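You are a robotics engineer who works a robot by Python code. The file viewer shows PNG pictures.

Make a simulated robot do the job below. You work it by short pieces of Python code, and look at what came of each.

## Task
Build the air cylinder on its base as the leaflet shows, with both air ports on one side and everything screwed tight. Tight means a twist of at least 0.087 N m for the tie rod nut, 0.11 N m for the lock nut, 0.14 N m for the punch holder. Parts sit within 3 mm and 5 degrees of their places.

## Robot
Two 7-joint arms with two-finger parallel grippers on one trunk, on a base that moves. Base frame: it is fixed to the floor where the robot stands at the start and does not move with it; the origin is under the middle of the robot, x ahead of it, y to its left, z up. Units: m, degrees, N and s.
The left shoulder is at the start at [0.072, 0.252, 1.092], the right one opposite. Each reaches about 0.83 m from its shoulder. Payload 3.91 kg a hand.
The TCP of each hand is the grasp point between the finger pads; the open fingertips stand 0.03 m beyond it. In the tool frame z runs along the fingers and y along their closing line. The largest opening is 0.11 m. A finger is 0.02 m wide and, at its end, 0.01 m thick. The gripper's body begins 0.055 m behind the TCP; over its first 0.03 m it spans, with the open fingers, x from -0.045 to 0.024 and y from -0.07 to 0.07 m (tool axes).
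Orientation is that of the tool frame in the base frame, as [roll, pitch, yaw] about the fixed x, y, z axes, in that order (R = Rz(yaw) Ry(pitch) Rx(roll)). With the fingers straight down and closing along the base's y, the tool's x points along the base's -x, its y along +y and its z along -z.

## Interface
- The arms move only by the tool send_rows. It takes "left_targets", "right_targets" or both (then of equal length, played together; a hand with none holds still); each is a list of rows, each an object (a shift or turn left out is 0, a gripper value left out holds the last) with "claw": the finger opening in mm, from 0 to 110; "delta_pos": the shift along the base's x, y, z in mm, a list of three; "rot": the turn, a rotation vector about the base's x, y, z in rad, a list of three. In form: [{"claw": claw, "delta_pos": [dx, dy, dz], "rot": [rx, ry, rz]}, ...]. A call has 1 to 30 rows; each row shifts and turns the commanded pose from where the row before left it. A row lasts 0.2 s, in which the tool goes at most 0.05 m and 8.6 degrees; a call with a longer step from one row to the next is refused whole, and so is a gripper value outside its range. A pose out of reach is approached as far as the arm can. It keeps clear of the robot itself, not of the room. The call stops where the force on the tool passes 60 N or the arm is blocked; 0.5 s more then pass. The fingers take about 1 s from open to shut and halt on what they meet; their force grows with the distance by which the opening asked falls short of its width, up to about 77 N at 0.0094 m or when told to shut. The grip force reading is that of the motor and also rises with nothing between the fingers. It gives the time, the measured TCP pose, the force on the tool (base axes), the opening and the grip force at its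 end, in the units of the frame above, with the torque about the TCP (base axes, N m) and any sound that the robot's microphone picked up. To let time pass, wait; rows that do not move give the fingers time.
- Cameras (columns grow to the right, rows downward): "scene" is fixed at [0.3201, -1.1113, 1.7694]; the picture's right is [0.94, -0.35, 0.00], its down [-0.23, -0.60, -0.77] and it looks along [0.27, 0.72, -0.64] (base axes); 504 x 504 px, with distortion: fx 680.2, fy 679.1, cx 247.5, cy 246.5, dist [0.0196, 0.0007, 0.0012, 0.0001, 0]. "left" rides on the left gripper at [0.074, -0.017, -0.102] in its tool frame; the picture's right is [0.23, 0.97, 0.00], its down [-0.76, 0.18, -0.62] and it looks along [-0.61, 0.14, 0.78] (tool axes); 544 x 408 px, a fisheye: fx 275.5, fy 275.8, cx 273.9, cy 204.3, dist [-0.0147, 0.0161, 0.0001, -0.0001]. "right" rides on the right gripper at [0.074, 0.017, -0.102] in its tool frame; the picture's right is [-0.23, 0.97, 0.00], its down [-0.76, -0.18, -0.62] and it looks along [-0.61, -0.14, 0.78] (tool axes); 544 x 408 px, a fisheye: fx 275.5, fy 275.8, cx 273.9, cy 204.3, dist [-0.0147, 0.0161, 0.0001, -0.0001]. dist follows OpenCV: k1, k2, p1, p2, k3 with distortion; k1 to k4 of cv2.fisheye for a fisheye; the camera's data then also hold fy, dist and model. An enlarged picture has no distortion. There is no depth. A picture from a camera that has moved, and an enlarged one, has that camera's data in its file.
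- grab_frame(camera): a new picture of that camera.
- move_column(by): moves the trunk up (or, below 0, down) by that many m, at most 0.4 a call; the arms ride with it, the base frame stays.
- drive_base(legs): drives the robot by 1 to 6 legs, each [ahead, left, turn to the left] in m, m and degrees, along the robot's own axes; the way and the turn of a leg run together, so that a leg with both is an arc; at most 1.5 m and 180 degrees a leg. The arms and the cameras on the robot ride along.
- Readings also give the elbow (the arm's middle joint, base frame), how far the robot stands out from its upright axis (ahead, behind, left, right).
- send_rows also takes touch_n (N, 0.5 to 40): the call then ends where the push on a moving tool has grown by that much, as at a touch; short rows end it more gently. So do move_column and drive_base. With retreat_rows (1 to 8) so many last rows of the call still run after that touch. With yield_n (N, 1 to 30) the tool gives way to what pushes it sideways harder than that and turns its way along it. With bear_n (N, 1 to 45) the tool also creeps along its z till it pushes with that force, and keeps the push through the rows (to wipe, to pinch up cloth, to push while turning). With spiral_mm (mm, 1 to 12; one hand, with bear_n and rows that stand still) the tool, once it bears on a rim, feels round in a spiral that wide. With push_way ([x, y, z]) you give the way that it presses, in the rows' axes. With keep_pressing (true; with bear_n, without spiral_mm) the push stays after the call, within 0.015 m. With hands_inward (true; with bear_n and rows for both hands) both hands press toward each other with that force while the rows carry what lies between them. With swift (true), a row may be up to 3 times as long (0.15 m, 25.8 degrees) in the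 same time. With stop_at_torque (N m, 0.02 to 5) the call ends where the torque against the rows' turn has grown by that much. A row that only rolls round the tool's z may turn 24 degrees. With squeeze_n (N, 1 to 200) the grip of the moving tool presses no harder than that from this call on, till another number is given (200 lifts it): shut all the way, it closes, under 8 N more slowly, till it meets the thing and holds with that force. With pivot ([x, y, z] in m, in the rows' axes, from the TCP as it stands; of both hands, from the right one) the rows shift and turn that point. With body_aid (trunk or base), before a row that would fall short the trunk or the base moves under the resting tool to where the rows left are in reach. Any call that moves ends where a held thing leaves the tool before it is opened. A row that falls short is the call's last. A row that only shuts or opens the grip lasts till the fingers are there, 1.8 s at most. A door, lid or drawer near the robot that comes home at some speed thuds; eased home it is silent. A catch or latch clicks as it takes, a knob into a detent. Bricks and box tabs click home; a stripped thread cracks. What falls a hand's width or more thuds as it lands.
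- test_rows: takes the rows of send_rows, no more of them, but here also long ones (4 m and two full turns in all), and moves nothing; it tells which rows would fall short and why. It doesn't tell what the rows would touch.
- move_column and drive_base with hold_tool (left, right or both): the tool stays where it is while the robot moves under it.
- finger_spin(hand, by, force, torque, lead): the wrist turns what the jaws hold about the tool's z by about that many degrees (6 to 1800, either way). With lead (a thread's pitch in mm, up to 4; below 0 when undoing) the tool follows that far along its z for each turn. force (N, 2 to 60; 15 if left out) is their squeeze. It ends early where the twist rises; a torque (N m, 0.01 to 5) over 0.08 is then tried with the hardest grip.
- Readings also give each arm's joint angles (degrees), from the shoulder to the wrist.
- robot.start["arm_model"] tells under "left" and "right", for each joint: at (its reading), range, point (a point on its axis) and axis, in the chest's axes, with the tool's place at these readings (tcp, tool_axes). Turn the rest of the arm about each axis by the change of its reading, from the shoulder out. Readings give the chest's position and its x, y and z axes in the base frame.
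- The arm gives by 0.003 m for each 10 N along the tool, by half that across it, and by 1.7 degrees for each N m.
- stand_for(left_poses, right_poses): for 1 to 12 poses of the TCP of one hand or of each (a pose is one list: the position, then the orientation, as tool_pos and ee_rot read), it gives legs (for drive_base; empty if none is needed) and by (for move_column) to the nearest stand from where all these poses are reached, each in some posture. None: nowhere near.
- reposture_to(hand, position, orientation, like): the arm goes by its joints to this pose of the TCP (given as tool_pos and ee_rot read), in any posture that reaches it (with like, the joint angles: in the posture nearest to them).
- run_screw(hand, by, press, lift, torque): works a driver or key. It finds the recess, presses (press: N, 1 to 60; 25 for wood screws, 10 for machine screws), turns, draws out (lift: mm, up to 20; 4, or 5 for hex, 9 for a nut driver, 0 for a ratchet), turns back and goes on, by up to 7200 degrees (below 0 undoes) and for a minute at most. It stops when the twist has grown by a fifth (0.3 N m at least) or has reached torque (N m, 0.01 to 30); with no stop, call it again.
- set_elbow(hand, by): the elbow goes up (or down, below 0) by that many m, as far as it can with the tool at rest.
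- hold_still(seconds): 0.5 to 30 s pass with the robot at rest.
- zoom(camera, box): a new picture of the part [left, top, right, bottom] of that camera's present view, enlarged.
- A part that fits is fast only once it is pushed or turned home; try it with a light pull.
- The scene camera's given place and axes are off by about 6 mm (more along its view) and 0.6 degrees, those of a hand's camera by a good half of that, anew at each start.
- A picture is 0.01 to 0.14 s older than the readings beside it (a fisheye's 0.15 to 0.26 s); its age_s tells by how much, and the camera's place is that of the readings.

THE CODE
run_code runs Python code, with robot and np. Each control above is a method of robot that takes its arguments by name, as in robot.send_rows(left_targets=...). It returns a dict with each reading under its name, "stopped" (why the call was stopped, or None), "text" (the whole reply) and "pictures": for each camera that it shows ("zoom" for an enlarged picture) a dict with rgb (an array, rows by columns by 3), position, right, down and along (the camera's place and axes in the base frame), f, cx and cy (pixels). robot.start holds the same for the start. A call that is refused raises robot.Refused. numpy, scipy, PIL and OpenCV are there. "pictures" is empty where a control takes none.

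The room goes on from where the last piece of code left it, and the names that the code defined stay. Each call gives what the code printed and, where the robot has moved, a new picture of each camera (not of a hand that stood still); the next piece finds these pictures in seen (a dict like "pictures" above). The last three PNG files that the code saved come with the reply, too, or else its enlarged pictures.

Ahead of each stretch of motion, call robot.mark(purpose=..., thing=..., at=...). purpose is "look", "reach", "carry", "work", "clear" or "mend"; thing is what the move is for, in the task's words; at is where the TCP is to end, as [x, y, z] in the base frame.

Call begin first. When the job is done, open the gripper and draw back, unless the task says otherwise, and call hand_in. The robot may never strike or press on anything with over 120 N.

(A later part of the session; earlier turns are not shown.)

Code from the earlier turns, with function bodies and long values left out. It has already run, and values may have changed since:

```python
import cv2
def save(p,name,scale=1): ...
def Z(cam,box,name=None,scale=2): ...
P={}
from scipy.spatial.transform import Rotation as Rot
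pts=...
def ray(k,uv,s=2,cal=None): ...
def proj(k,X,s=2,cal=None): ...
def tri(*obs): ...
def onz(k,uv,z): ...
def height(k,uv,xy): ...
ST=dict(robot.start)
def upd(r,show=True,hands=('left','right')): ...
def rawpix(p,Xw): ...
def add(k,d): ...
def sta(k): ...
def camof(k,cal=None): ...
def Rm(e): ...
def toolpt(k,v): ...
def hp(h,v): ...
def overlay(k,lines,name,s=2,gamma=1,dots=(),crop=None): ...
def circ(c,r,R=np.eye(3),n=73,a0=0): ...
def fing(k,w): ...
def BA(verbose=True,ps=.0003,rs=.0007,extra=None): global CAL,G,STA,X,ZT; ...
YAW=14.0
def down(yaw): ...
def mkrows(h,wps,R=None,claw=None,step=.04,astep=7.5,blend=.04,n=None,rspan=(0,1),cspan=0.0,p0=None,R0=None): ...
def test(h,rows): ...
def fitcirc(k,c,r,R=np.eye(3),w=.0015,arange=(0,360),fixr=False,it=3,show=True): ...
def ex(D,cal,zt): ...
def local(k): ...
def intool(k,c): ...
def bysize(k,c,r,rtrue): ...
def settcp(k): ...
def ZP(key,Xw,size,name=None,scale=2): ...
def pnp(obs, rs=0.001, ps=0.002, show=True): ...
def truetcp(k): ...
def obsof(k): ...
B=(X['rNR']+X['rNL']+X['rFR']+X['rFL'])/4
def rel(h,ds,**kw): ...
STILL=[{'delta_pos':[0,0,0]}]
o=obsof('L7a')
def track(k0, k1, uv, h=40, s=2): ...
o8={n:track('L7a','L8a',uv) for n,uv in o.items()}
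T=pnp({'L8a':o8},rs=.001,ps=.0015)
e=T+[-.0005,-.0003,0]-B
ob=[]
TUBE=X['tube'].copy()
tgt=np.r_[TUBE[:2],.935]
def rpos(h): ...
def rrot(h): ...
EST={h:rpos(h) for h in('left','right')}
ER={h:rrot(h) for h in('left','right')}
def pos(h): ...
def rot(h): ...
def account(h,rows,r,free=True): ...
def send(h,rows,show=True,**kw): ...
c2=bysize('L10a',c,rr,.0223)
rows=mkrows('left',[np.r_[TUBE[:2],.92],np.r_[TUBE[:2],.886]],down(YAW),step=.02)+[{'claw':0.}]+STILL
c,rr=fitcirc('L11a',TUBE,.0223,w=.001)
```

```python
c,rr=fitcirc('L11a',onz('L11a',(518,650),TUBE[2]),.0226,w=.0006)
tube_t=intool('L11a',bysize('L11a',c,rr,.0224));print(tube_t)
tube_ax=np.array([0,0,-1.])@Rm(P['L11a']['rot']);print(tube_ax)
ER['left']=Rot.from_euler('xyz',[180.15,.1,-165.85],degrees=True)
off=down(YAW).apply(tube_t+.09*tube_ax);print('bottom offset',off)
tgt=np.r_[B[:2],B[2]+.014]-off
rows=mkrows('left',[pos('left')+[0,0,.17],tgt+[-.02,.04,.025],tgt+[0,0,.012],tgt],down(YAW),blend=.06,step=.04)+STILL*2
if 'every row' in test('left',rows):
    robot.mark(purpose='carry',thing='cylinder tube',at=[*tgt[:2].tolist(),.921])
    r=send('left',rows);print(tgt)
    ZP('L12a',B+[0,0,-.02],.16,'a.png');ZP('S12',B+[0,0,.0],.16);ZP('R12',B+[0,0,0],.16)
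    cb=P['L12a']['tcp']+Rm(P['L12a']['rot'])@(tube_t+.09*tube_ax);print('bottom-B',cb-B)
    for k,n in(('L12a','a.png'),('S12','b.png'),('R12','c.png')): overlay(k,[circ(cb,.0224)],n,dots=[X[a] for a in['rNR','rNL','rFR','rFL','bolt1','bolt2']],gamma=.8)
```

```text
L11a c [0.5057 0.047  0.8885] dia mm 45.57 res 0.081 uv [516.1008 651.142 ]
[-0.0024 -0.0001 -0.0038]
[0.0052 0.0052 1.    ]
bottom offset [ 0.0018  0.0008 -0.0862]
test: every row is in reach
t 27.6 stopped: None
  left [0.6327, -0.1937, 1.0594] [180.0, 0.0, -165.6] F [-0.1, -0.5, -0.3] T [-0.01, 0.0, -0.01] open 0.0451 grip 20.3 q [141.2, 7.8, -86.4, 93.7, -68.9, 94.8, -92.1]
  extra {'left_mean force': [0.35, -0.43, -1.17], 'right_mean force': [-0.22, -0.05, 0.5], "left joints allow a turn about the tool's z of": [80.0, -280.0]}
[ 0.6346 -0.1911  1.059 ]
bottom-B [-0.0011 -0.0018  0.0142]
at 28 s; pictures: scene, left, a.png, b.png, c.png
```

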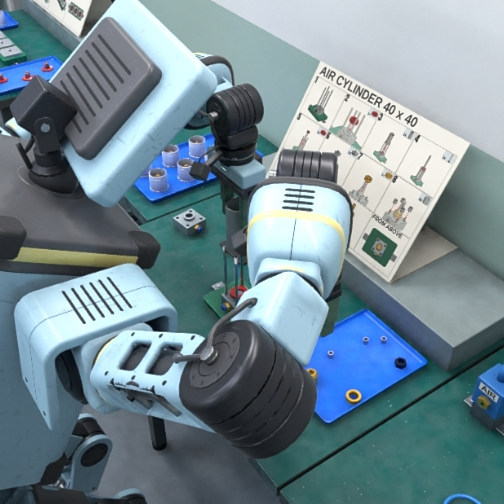

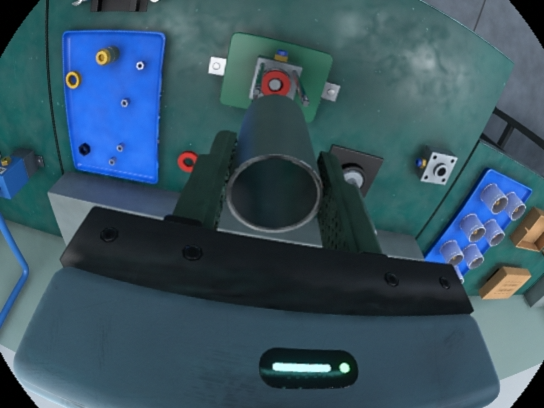

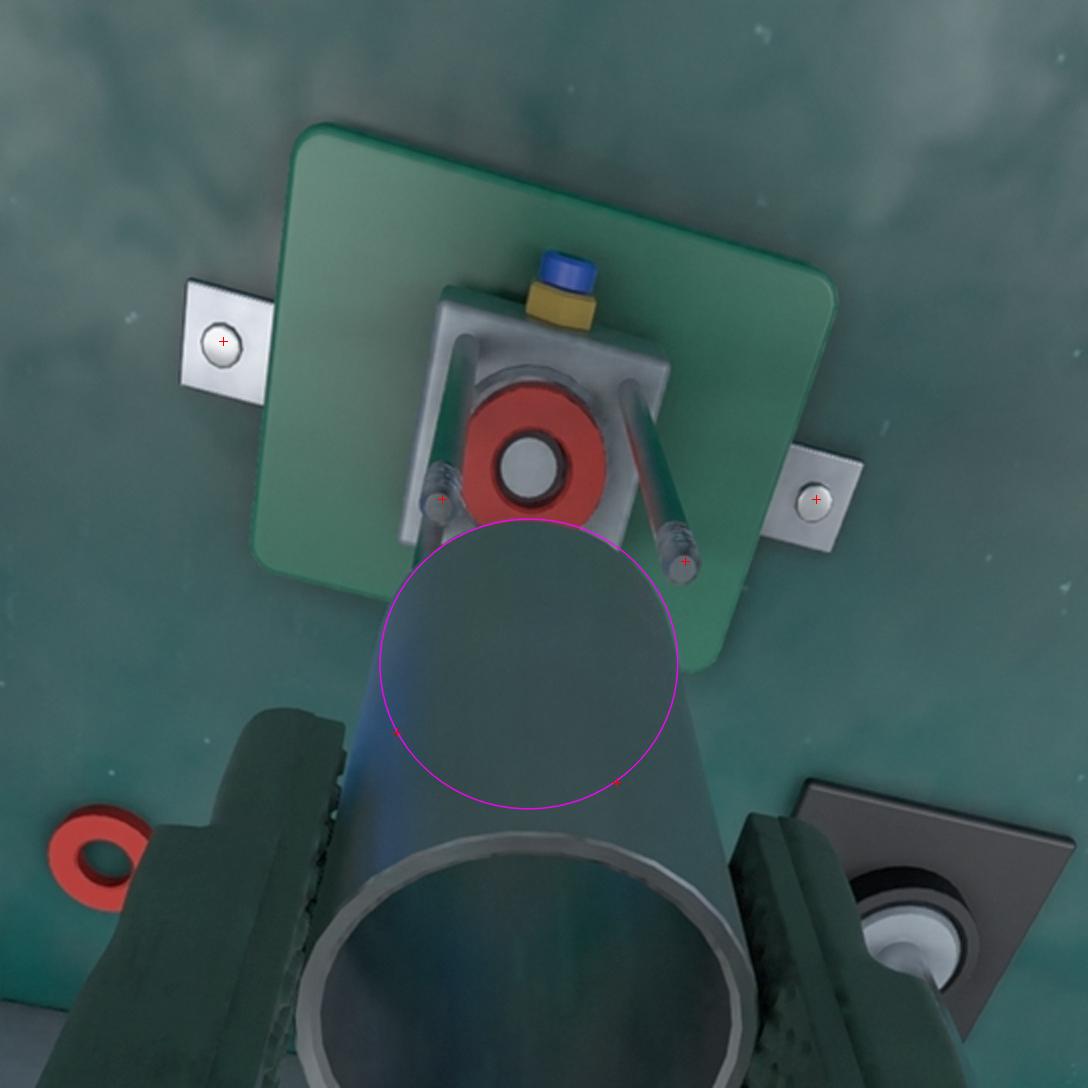

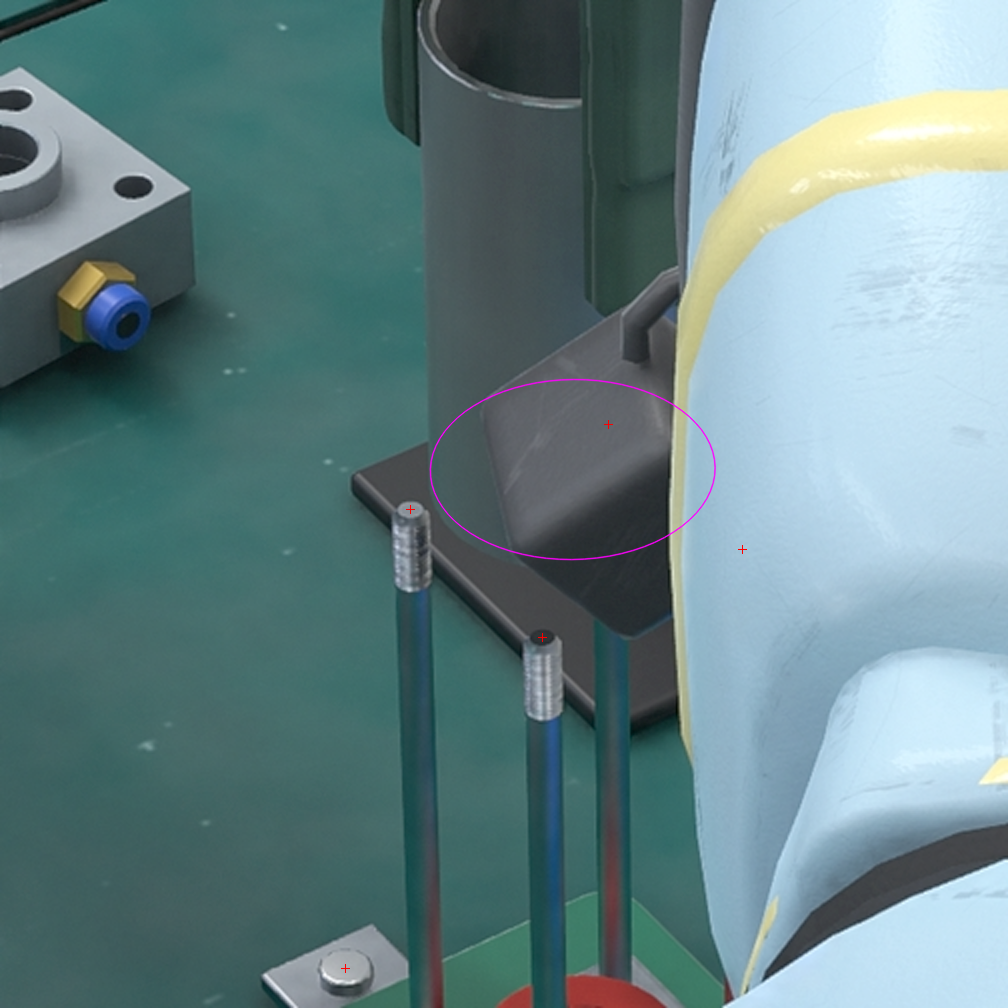

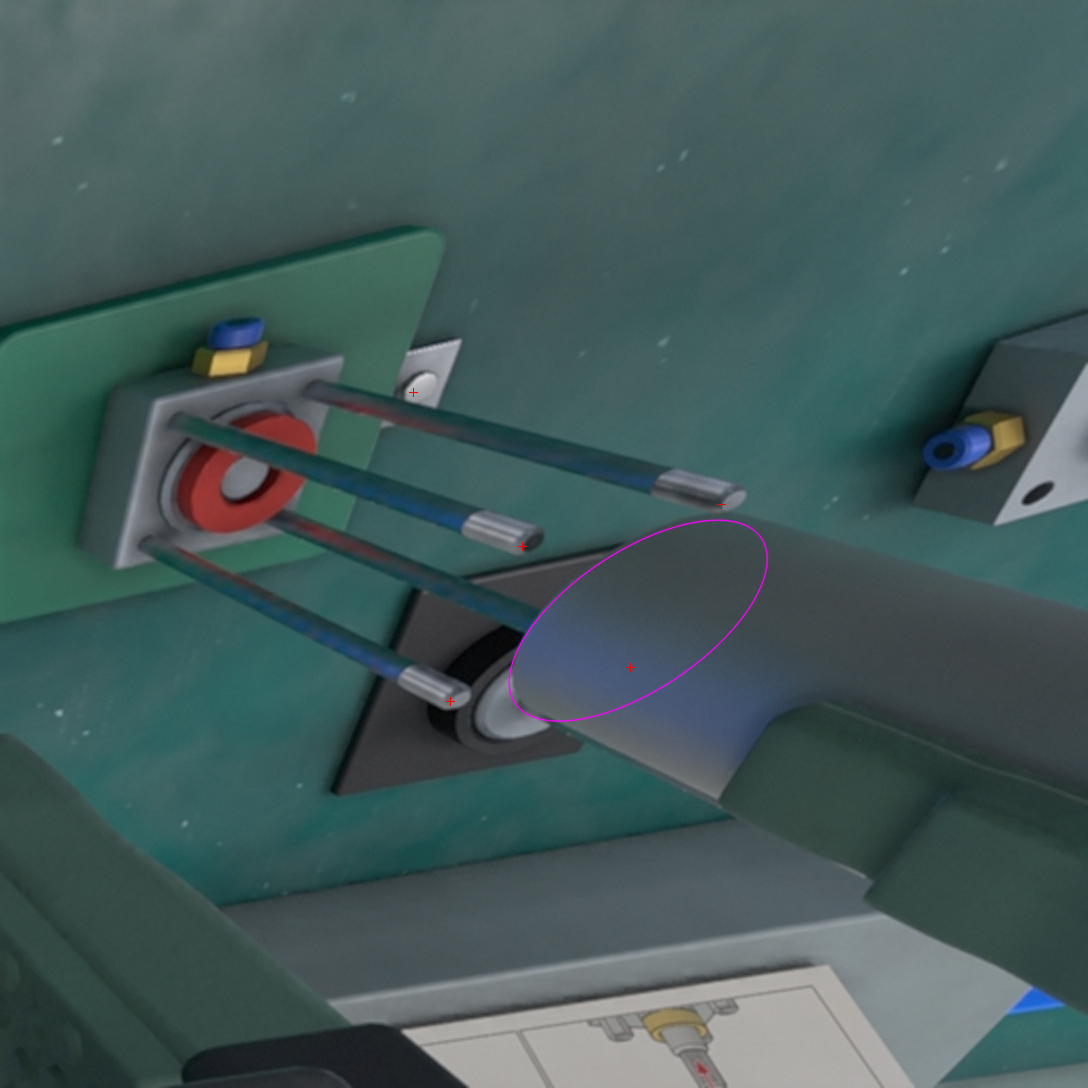

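```python
add('L12a',dict(rNR=(438,508),rNL=(681,569),bolt1=(221,346),bolt2=(814,502),boss=(528,468),speck10=(131,317)))
add('R12',dict(rNR=(531,541),rNL=(733,499),rFR=(460,699),bolt2=(421,387),speck9=(59,713),speck8=(58,140),speck3=(904,271),speck2=(663,342)))
T=pnp({'L12a':obsof('L12a')},rs=.001,ps=.0015);pnp({'R12':obsof('R12')},rs=.002,ps=.002)
cb=T+Rm(P['L12a']['rot'])@(tube_t+.09*tube_ax);print(T,'bottom-B',cb-B)
c1,_=fitcirc('L12a',cb,.0224,w=.001,arange=(125,265),fixr=True);c2,_=fitcirc('R12',cb,.0224,w=.001,arange=(215,345),fixr=True);print(c1-B,c2-B,tri(('L12a',proj('L12a',c1)),('R12',proj('R12',c2)))[0]-B)
for k,n in(('S12','b.png'),('R12','c.png')): overlay(k,[circ(c1,.0224),circ(c1+[0,0,.09],.0224)],n,dots=[X[a] for a in['rNR','rNL','rFR','rFL','bolt1','bolt2']],gamma=.8,crop=(350,0,800,750))
```

```text
pnp [-0.2521 -0.1131  0.0428  0.5894 -1.26   -0.0804] res [ 0.  -1.2 -0.2 -0.5 -0.3  1.   0.1  1.  -0.  -0.3  0.2  0.1]
pnp [-0.8179 -1.3223 -0.2102 -0.2491  0.2144  1.0643] res [ 0.2  0.1 -0.   0.4 -0.1 -0.  -0.5  0.1 -0.  -0.3  1.4  0.3 -0.2  0.1 -0.6 -0.8]
[ 0.6324 -0.1929  1.0584] bottom-B [-0.0022 -0.0018  0.0135]
L12a c [ 0.6345 -0.1925  0.9723] dia mm 44.8 res 0.04 uv [524.7998 674.618 ]
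R12 c [ 0.6349 -0.1934  0.9723] dia mm 44.8 res 0.097 uv [636.6834 619.1272]
[-0.0019 -0.0022  0.0135] [-0.0015 -0.0031  0.0135] [-0.0013 -0.002   0.0125]
at 28 s; pictures: b.png, c.png
```

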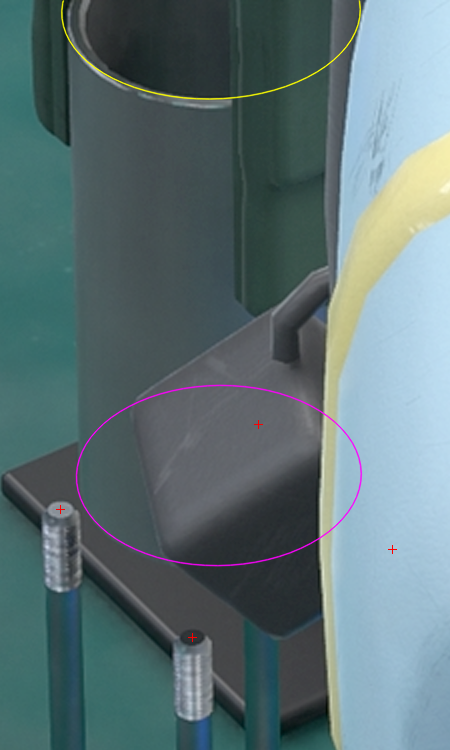

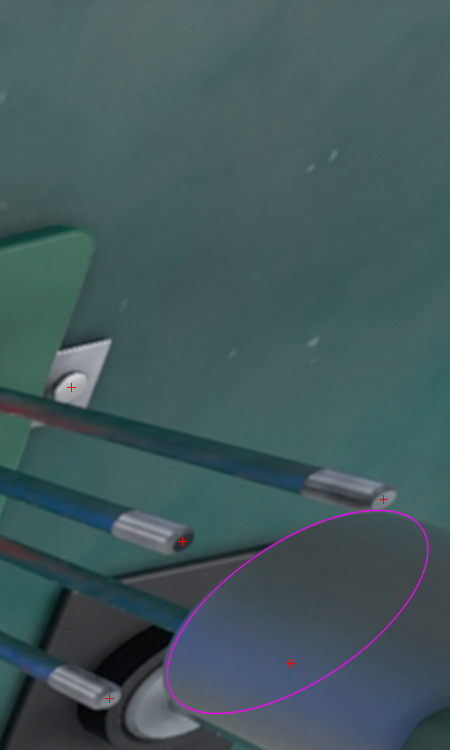

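```python
EST['left']=T.copy()
rows=rel('left',[[.0015,.002,-.004],[.0015,.002,-.120]],step=.005,blend=.002)+STILL*2
r=send('left',rows,touch_n=5)
ZP('L13a',[B[0],B[1],.86],.14);ZP('S13',[B[0],B[1],.88],.16);ZP('R13',[B[0],B[1],.88],.16)
cb=P['L13a']['tcp']+Rm(P['L13a']['rot'])@(tube_t+.09*tube_ax);print('bottom-B',cb-B)
for k,n in(('L13a','a.png'),('S13','b.png'),('R13','c.png')): overlay(k,[circ(np.r_[B[:2],.8513],.0225)],n,dots=[X[a] for a in['rNR','rNL','rFR','rFL','bolt1','bolt2']],gamma=.8)
```

```text
t 33.3 stopped: None
  left [0.6359, -0.1907, 0.939] [-179.9, 0.0, -165.6] F [-0.3, -1.1, -1.8] T [0.03, 0.0, 0.02] open 0.0451 grip 20.7 q [131.1, 8.6, -95.1, 100.0, -80.1, 84.7, -89.0]
  extra {'left_mean force': [0.39, -0.33, -0.69], 'right_mean force': [0.24, 0.1, -0.02], "left joints allow a turn about the tool's z of": [80.0, -280.0]}
bottom-B [ 0.0007 -0.     -0.1059]
at 33 s; pictures: scene, left, a.png, b.png, c.png
```

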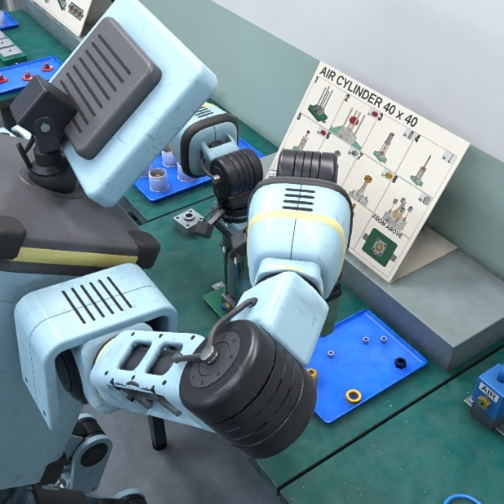

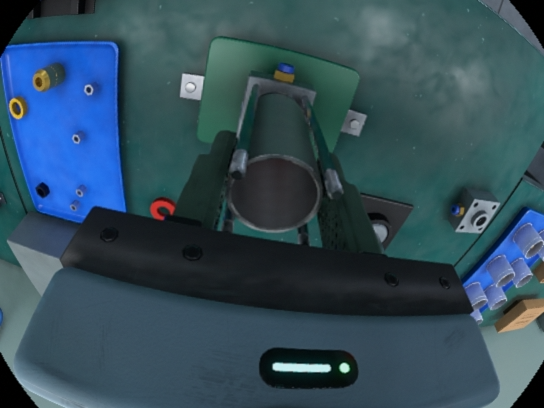

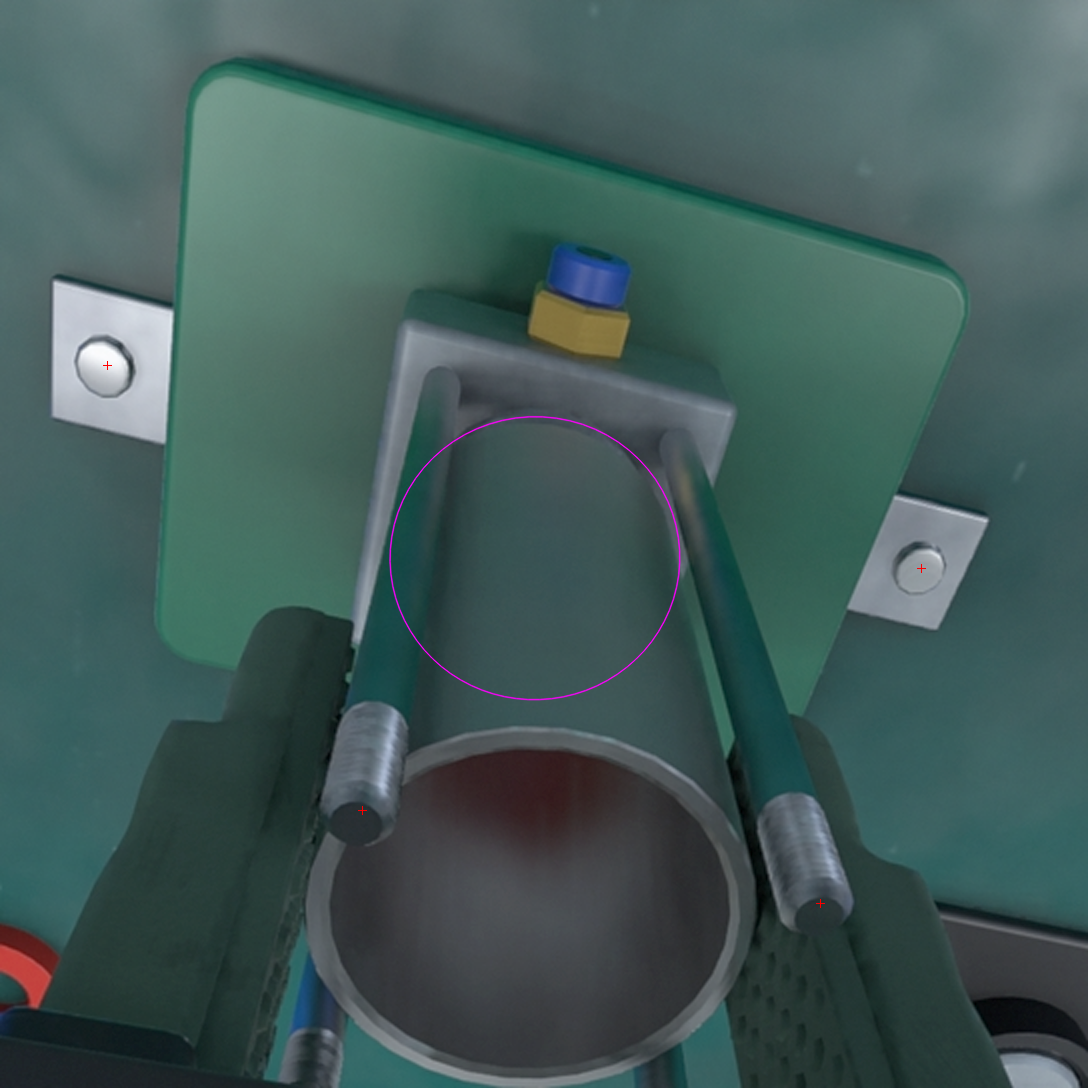

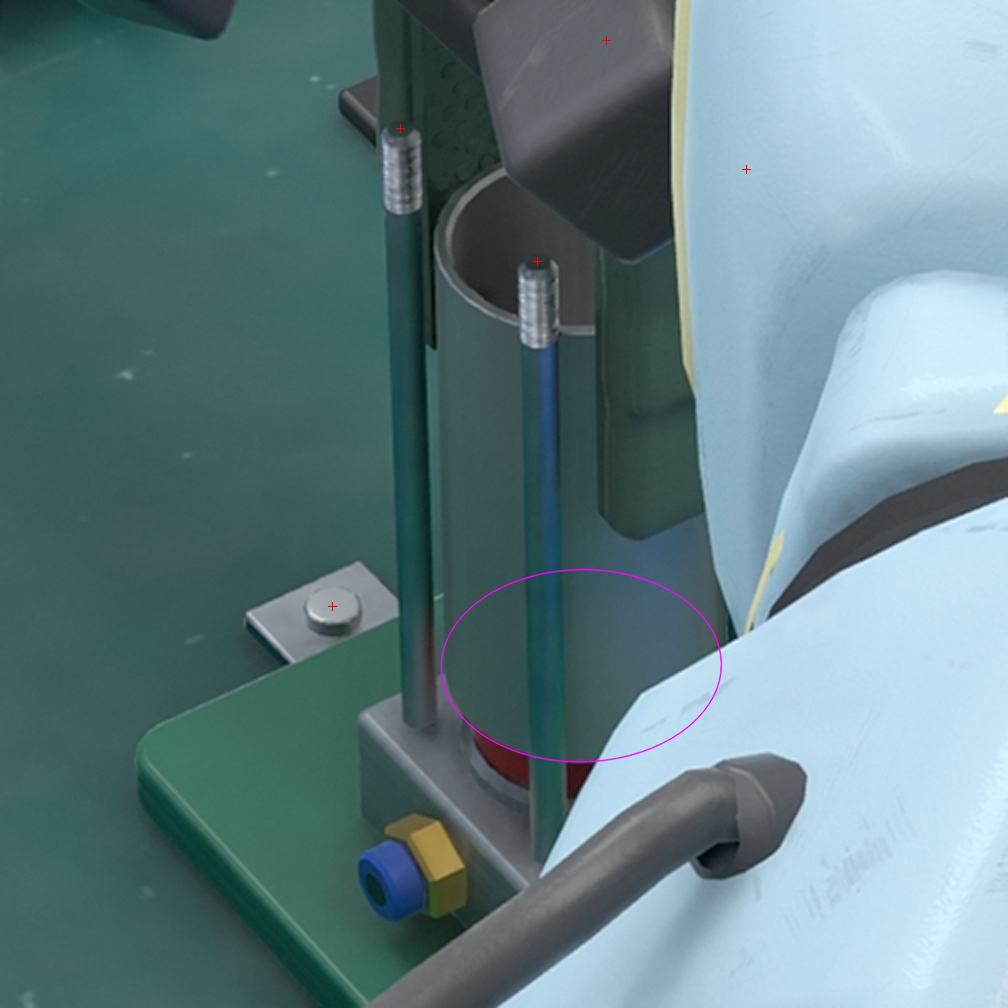

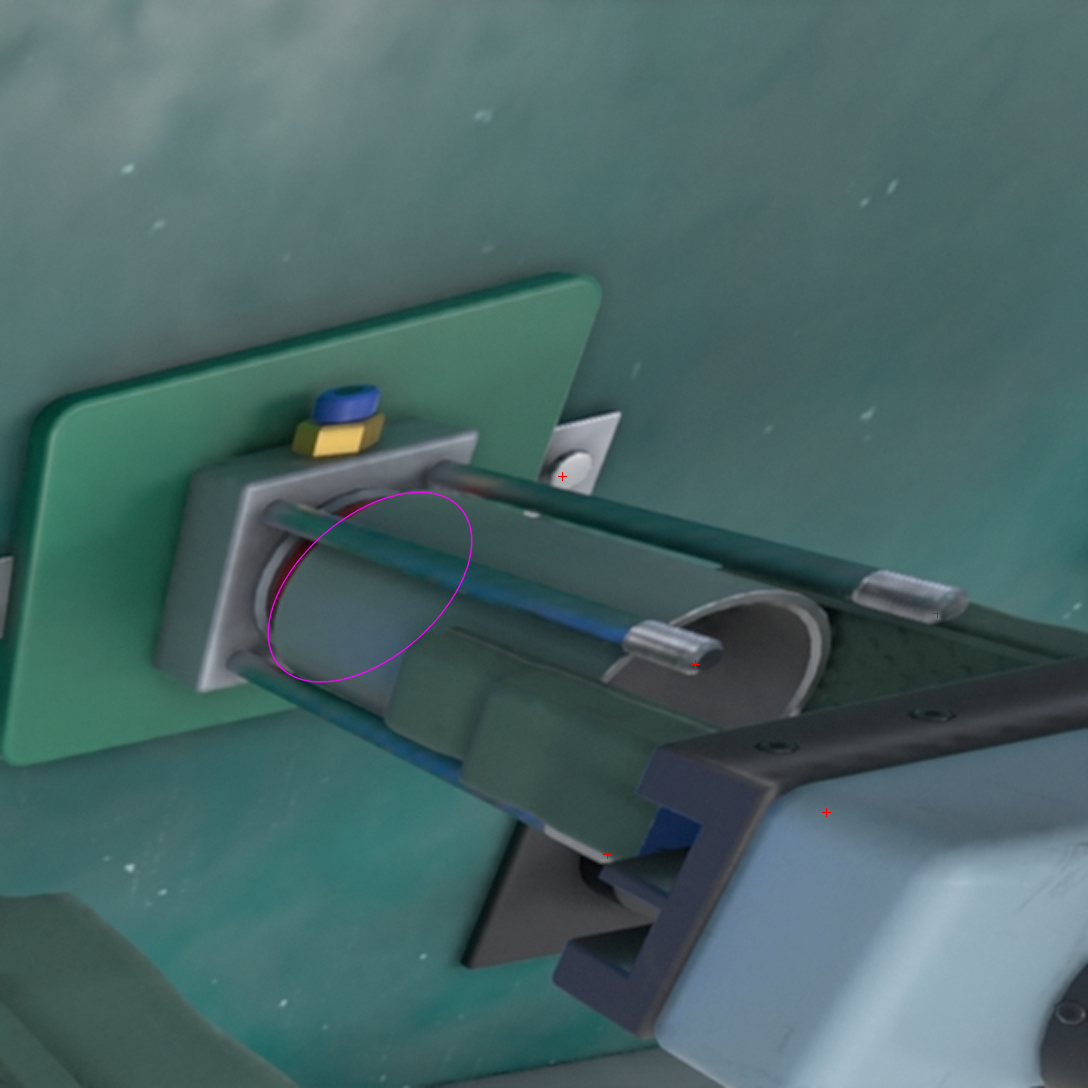

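```python
add('L13a',dict(rNR=(355,823),rNL=(820,915),bolt1=(103,368),bolt2=(920,570)))
rows=[{'delta_pos':[0,0,-4]}]*2+[{'delta_pos':[0,0,-2]}]*3+[{'delta_pos':[0,0,-1]}]*9
r=send('left',rows,touch_n=10);print(r['text'][:200])
ZP('S14',[B[0],B[1],.86],.14);ZP('R14',[B[0],B[1],.85],.1,'c.png')
overlay('S14',[circ(np.r_[B[:2],.8335],.0225)],'b.png',gamma=.8)
```

```text
t 36.3 stopped: stopped in row 12 (left hand): the force on the tool changed by as much as was asked; the commanded pose now lies on the row's line, as far along as the tool got
  left [0.6354, -0.192, 0.9228] [180.0, -0.1, -165.5] F [-0.1, -0.2, 0.8] T [0.06, 0.05, 0.0] open 0.0451 grip 20.1 q [129.5, 8.4, -96.2, 100.0, -81.8, 83.8, -88.8]
  extra {"left joints allow a turn about the tool's z of": [80.0, -280.0], 'stopped in row 12 (left hand)': "the force on the tool changed by as much as was asked; the commanded pose now lies on the row's line, as far along as the tool got"}
time: 36.3
left_tool_pos: [0.6354, -0.192, 0.9228]
left_ee_rot: [180.0, -0.1, -165.5]
left_contact_force: [-0.1, -0.2, 0.8]
left_ft_torque: [0.06, 0.05, 0.0]
left_opening: 0.0451
left_grip_force: 20.1
at 36 s; pictures: scene, left, c.png, b.png
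```

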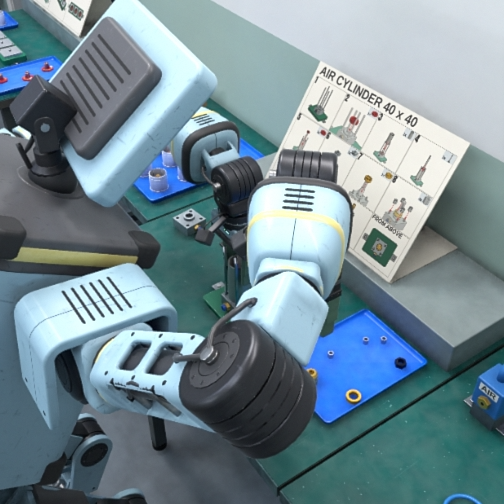

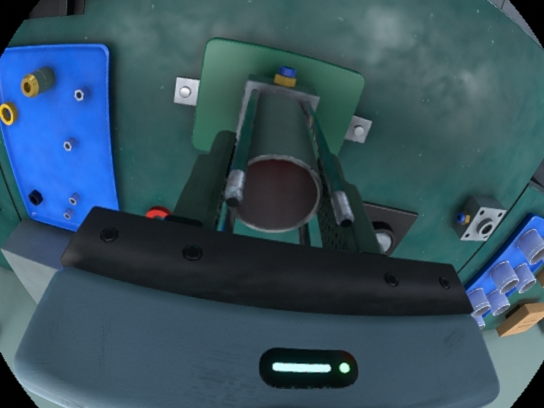

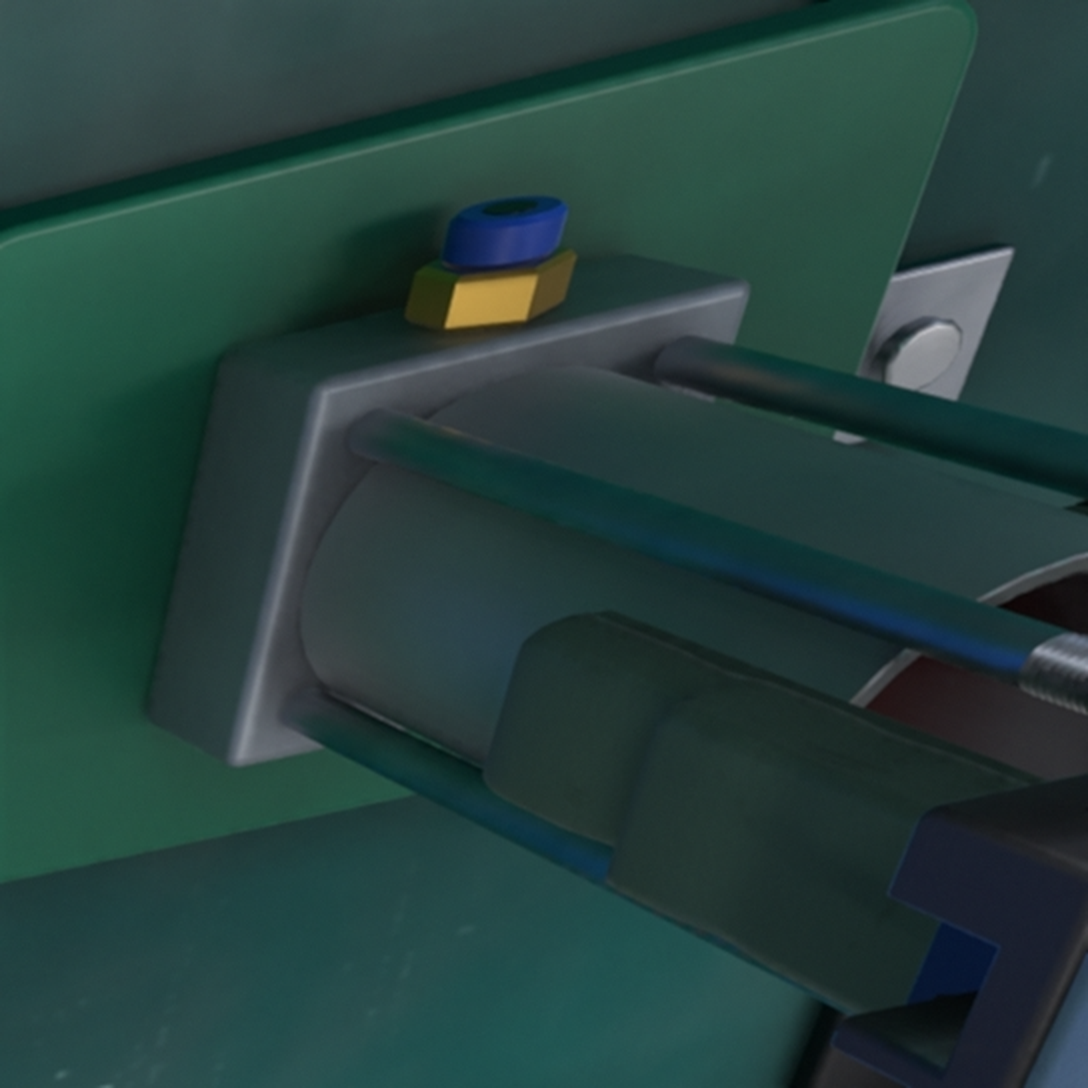

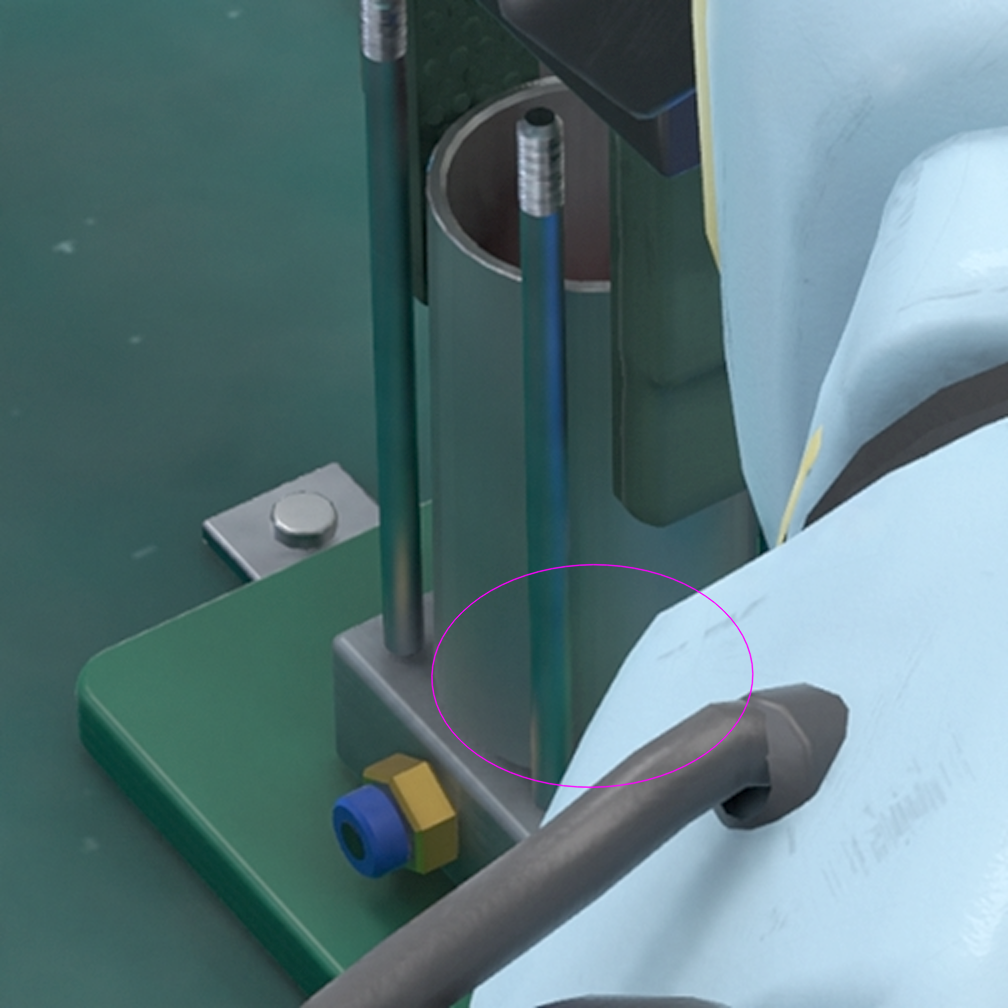

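```python
ZP('S14b',[B[0]-.012,B[1]-.005,.838],.06)
o,_=camof('S14b');w=o-B;w[2]=0;w/=np.linalg.norm(w)
print('rod feet',height('S_base',(364,555),X['rNL']+.003*w),height('S_base',(472,668),X['rNR']+.003*w),height('S_base',(633,590),X['rFR']+.003*w))
print('spigot foot',height('S_base',(498,634),B+.0195*w),'top',height('S_base',(498,614),B+.0185*w))
overlay('S14b',[circ(np.r_[B[:2],.8348],.0225)[40:52]],'b.png',gamma=.6)
ZP('L14',[B[0]-.02,B[1]-.005,.838],.06);overlay('L14',[],'a.png',gamma=.6)
```

```text
rod feet [ 0.6123 -0.1792  0.8355] [ 0.6217 -0.2162  0.8354] [ 0.6583 -0.2069  0.8355]
spigot foot [ 0.6297 -0.2086  0.8348] top [ 0.6301 -0.2077  0.8392]
at 36 s; pictures: b.png, a.png
```

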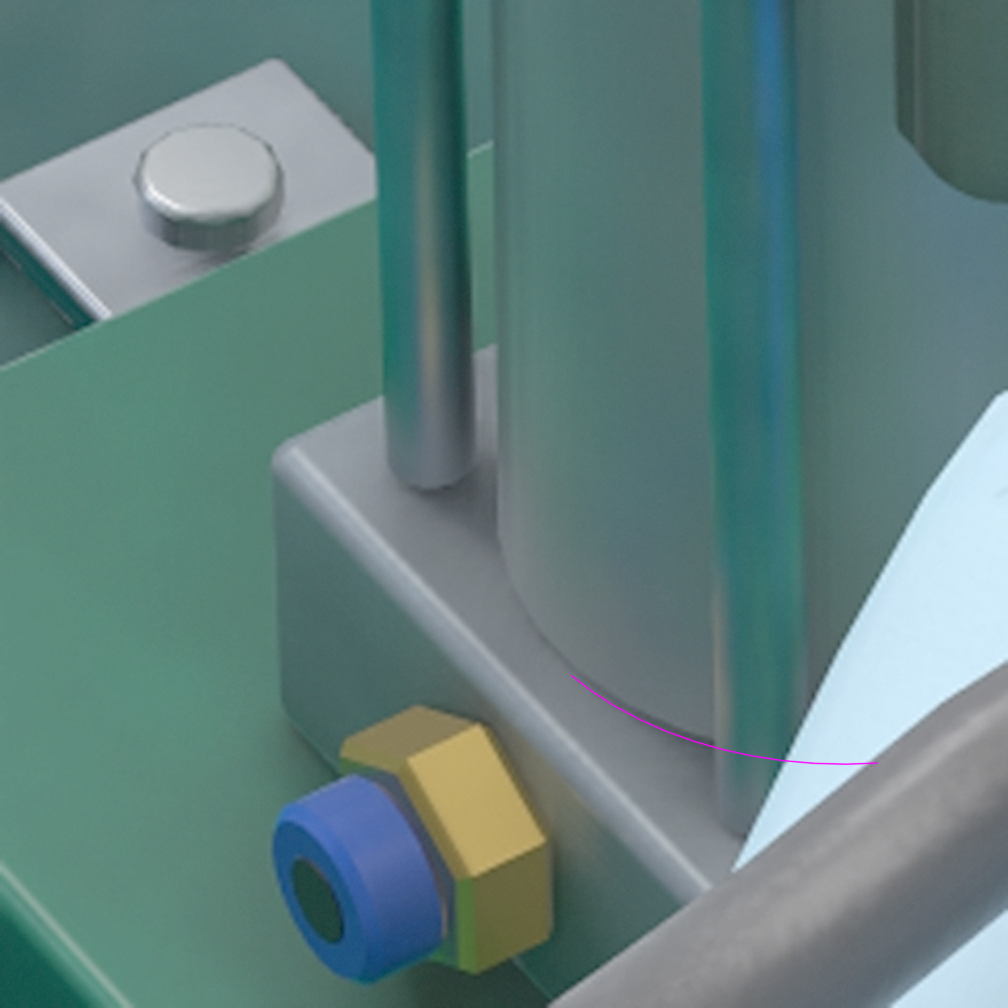

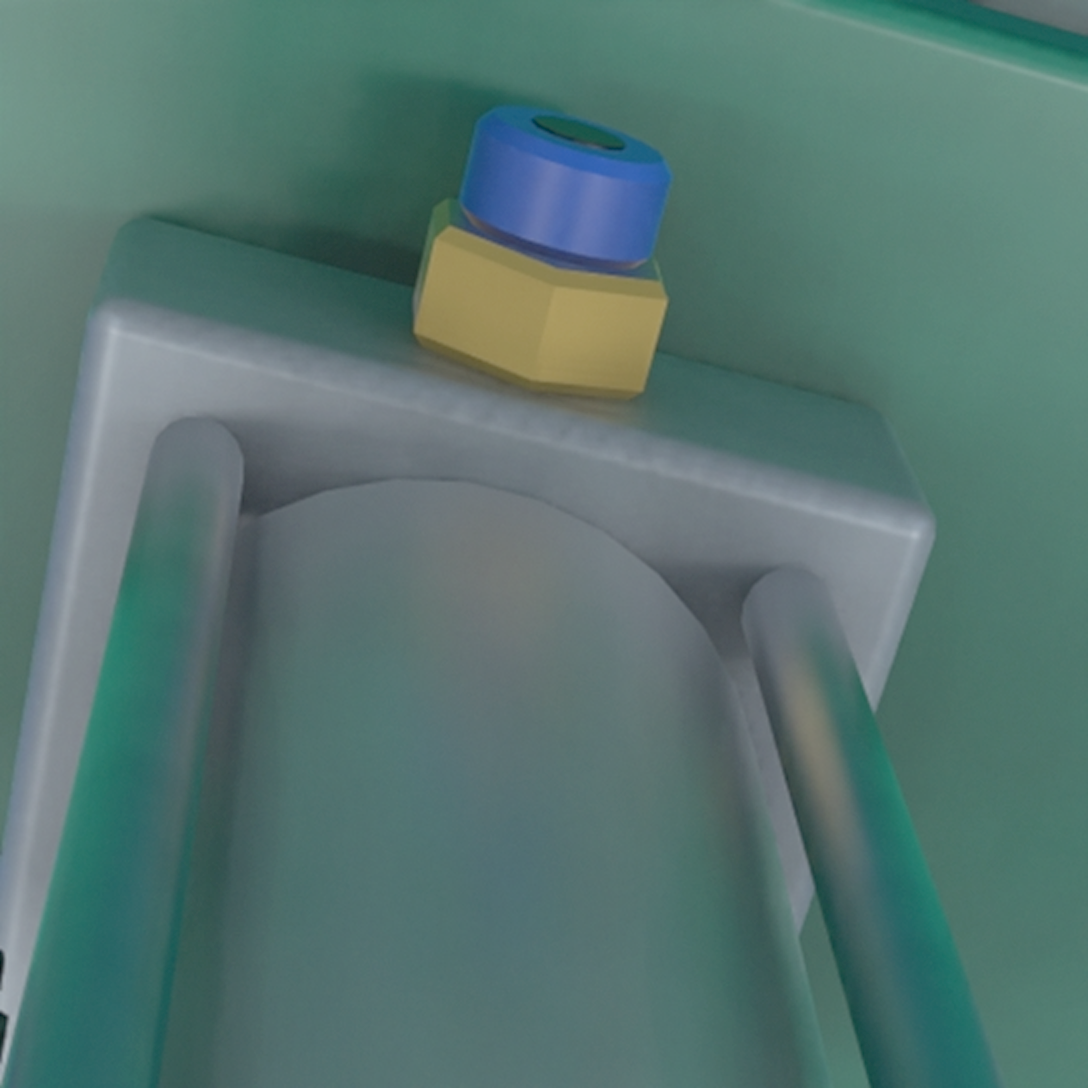

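```python
EST['left']=np.array([.6345,-.1910,.9222]);ER['left']=down(YAW+.2)
robot.mark(purpose='clear',thing='cylinder tube',at=[.6345,-.191,1.03])
r=send('left',[{'claw':58.}],show=False)
PT=X['ptop'].copy();tgt=np.r_[PT[:2],.975]
rows=mkrows('left',[pos('left')+[0,0,.12],np.r_[PT[:2],1.04],tgt],down(YAW),blend=.035,step=.04,claw=44,cspan=.45)+STILL*2
if 'every row' in test('left',rows):
    robot.mark(purpose='reach',thing='piston with rod',at=[*PT[:2].tolist(),.932])
    r=send('left',rows);print(tgt)
    ZP('L15a',PT-[0,0,.06],.13);ZP('S15',PT-[0,0,.0],.14)
    c,rr=fitcirc('L15a',PT,.0047,w=.002);print(intool('L15a',c))
    overlay('L15a',[circ(c,rr),circ(np.r_[c[:2],.82],.018)],'a.png',gamma=.8);overlay('S15',[],'b.png',dots=[PT])
```

```text
test: every row is in reach
t 39.5 stopped: None
  left [0.7152, -0.0171, 0.9742] [179.8, 0.0, -166.2] F [-0.2, -0.3, -0.3] T [0.0, 0.02, -0.01] open 0.0457 grip 0.0 q [130.2, 26.4, -91.7, 88.8, -81.3, 93.0, -117.6]
  extra {'left_mean force': [-0.3, 0.02, -0.48], 'right_mean force': [0.16, 0.09, 0.19], "left joints allow a turn about the tool's z of": [50.0, -310.0]}
[ 0.7157 -0.0165  0.975 ]
L15a c [ 0.7172 -0.0158  0.9598] dia mm 9.93 res 0.034 uv [539.1816 830.7526]
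[-0.0014  0.0009  0.0149]
at 40 s; pictures: scene, left, a.png, b.png
```

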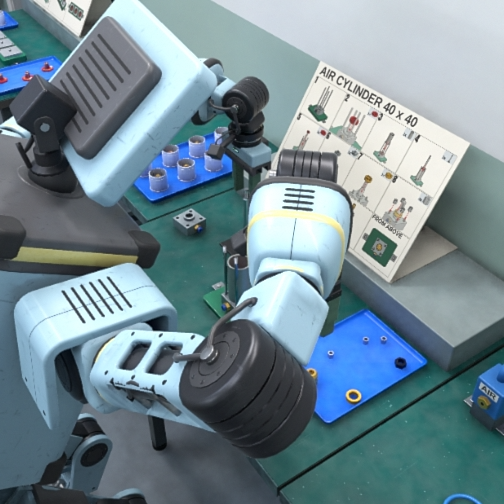

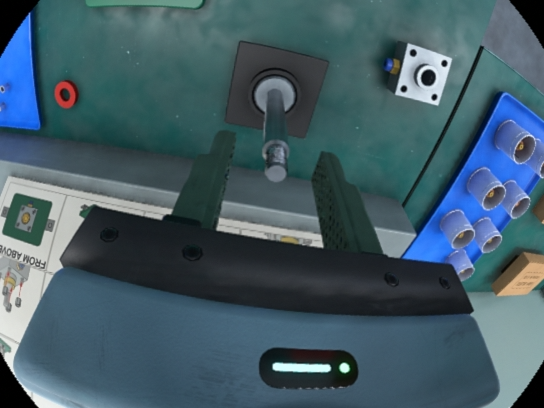

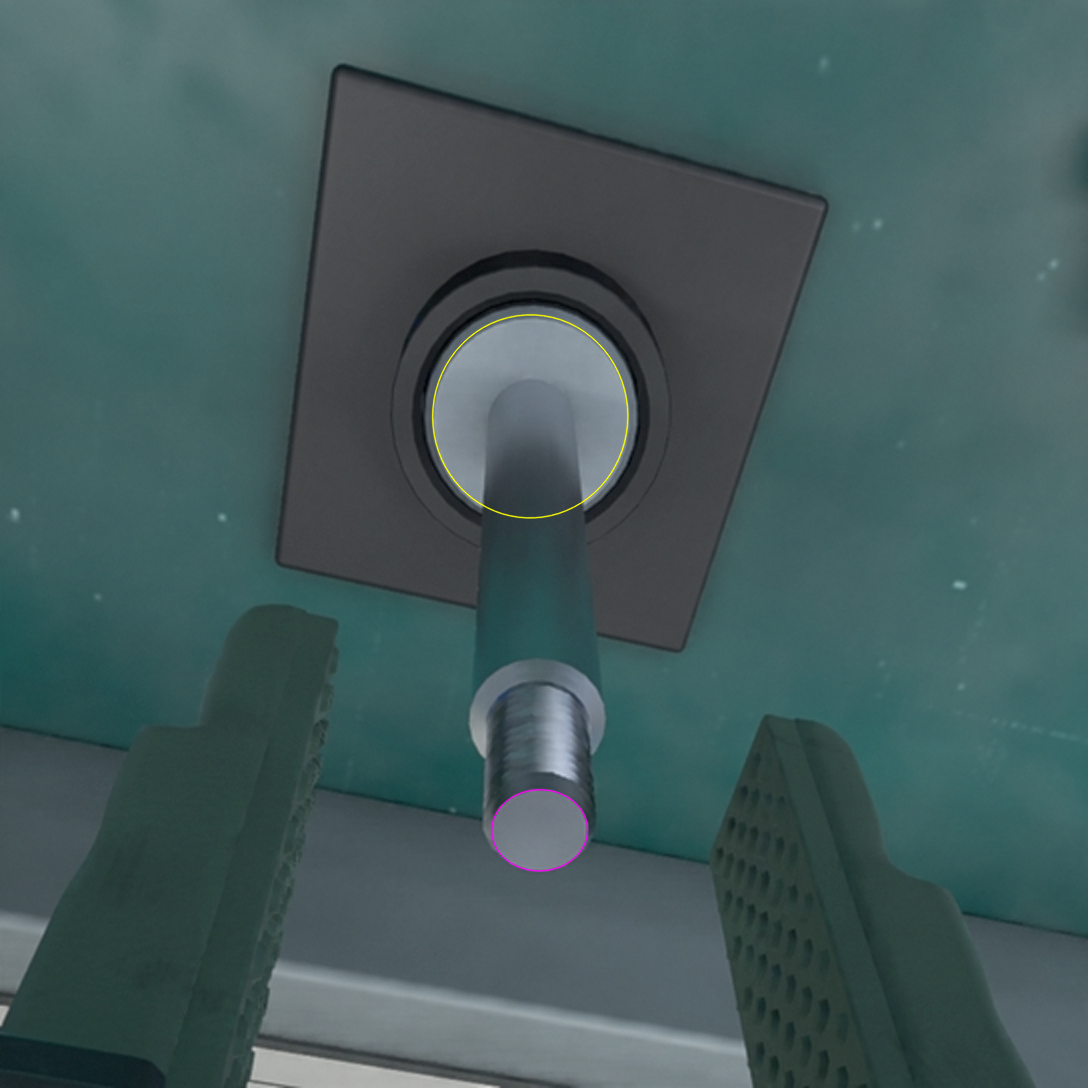

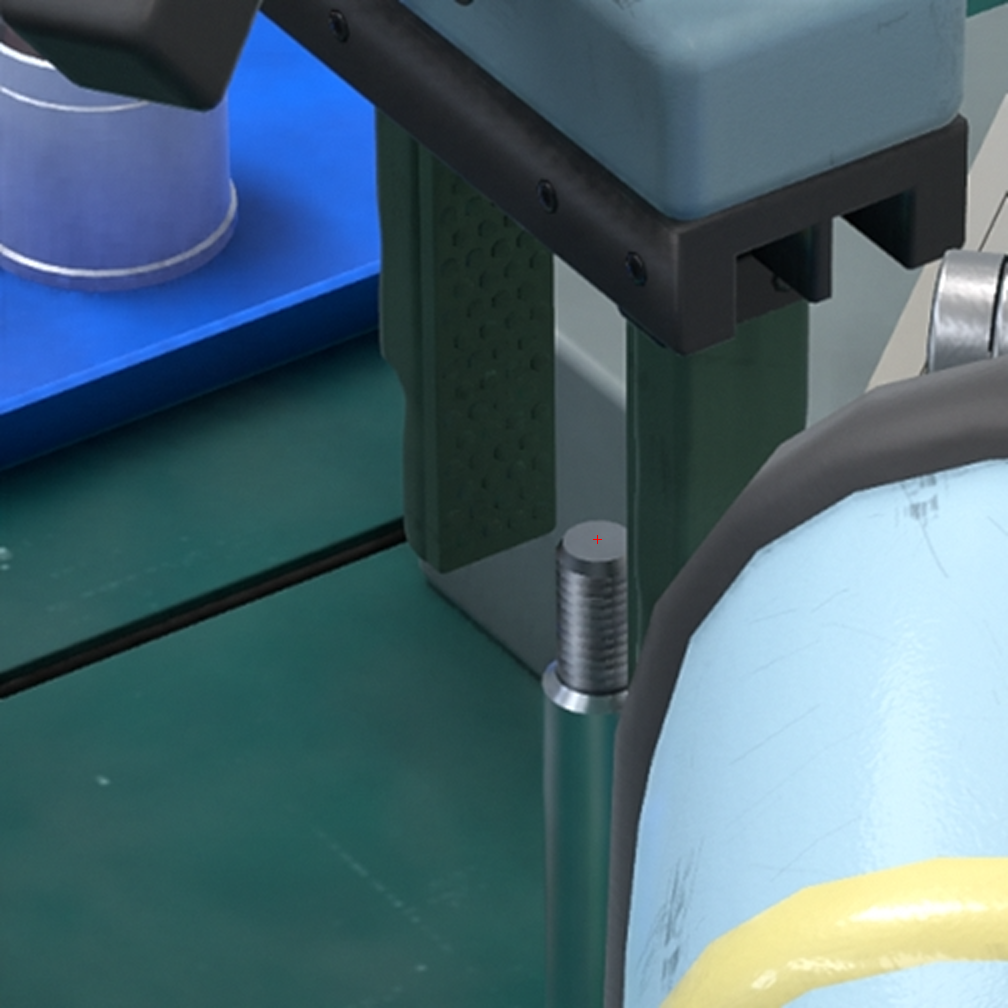

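```python
EST['left']=PT-(c-P['L15a']['tcp'])
cp,rp=fitcirc('L15a',np.r_[c[:2],.8195],.0195,w=.0008,arange=(60,330));print('piston vs top',cp-c)
rows=mkrows('left',[np.r_[PT[:2],.96],np.r_[PT[:2],.93]],step=.02)+[{'claw':0.}]+STILL
r=send('left',rows,squeeze_n=40)
if .013<r['left_opening']<.019:
    tgt=np.r_[B[:2],.93+.156+.014]
    rows=mkrows('left',[pos('left')+[0,0,.03]],step=.01)[:-1];p1=pos('left')+np.sum([x['delta_pos'] for x in rows],0)/1000
    rows+=mkrows('left',[pos('left')+[0,0,.195],tgt+[0,0,.02],tgt],p0=p1,blend=.045,step=.035)+STILL*2
    if 'every row' in test('left',rows):
        robot.mark(purpose='carry',thing='piston with rod',at=[*B[:2].tolist(),.974])
        r=send('left',rows);print(tgt)
        ZP('L16a',B+[0,0,-.01],.12);ZP('S16',B+[0,0,.03],.2);ZP('R16',B+[0,0,.01],.14)
        cb=P['L16a']['tcp']+[0,0,.8195-.93]
        for k,n in(('L16a','a.png'),('S16','b.png'),('R16','c.png')): overlay(k,[circ(cb,.0195)],n,dots=[X[a] for a in['rNR','rNL','rFR','rFL','bolt1','bolt2']],gamma=.8)
```

```text
L15a c [ 0.7174 -0.0155  0.8195] dia mm 39.22 res 0.047 uv [530.4631 420.8336]
piston vs top [ 0.0001  0.0002 -0.1403]
t 42.3 stopped: None
  left [0.7173, -0.015, 0.9306] [179.9, 0.0, -166.2] F [-0.9, -0.6, 0.6] T [-0.04, -0.02, -0.01] open 0.0154 grip 37.9 q [127.4, 26.7, -95.1, 89.6, -83.8, 88.2, -117.6]
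  extra {'left_mean force': [-0.16, 0.6, 0.39], 'right_mean force': [0.39, 0.07, -0.43], "left joints allow a turn about the tool's z of": [50.0, -290.0]}
test: every row is in reach
t 46.0 stopped: None
  left [0.6401, -0.19, 1.1023] [179.9, 0.0, -166.1] F [0.2, 0.1, -1.8] T [0.01, 0.02, -0.01] open 0.0153 grip 36.6 q [147.7, 7.3, -88.0, 88.5, -63.0, 95.9, -96.9]
  extra {'left_mean force': [-0.43, 0.27, -2.4], 'right_mean force': [-0.16, 0.47, 0.15], "left joints allow a turn about the tool's z of": [80.0, -280.0]}
[ 0.6363 -0.1903  1.1   ]
at 46 s; pictures: scene, left, a.png, b.png, c.png
```

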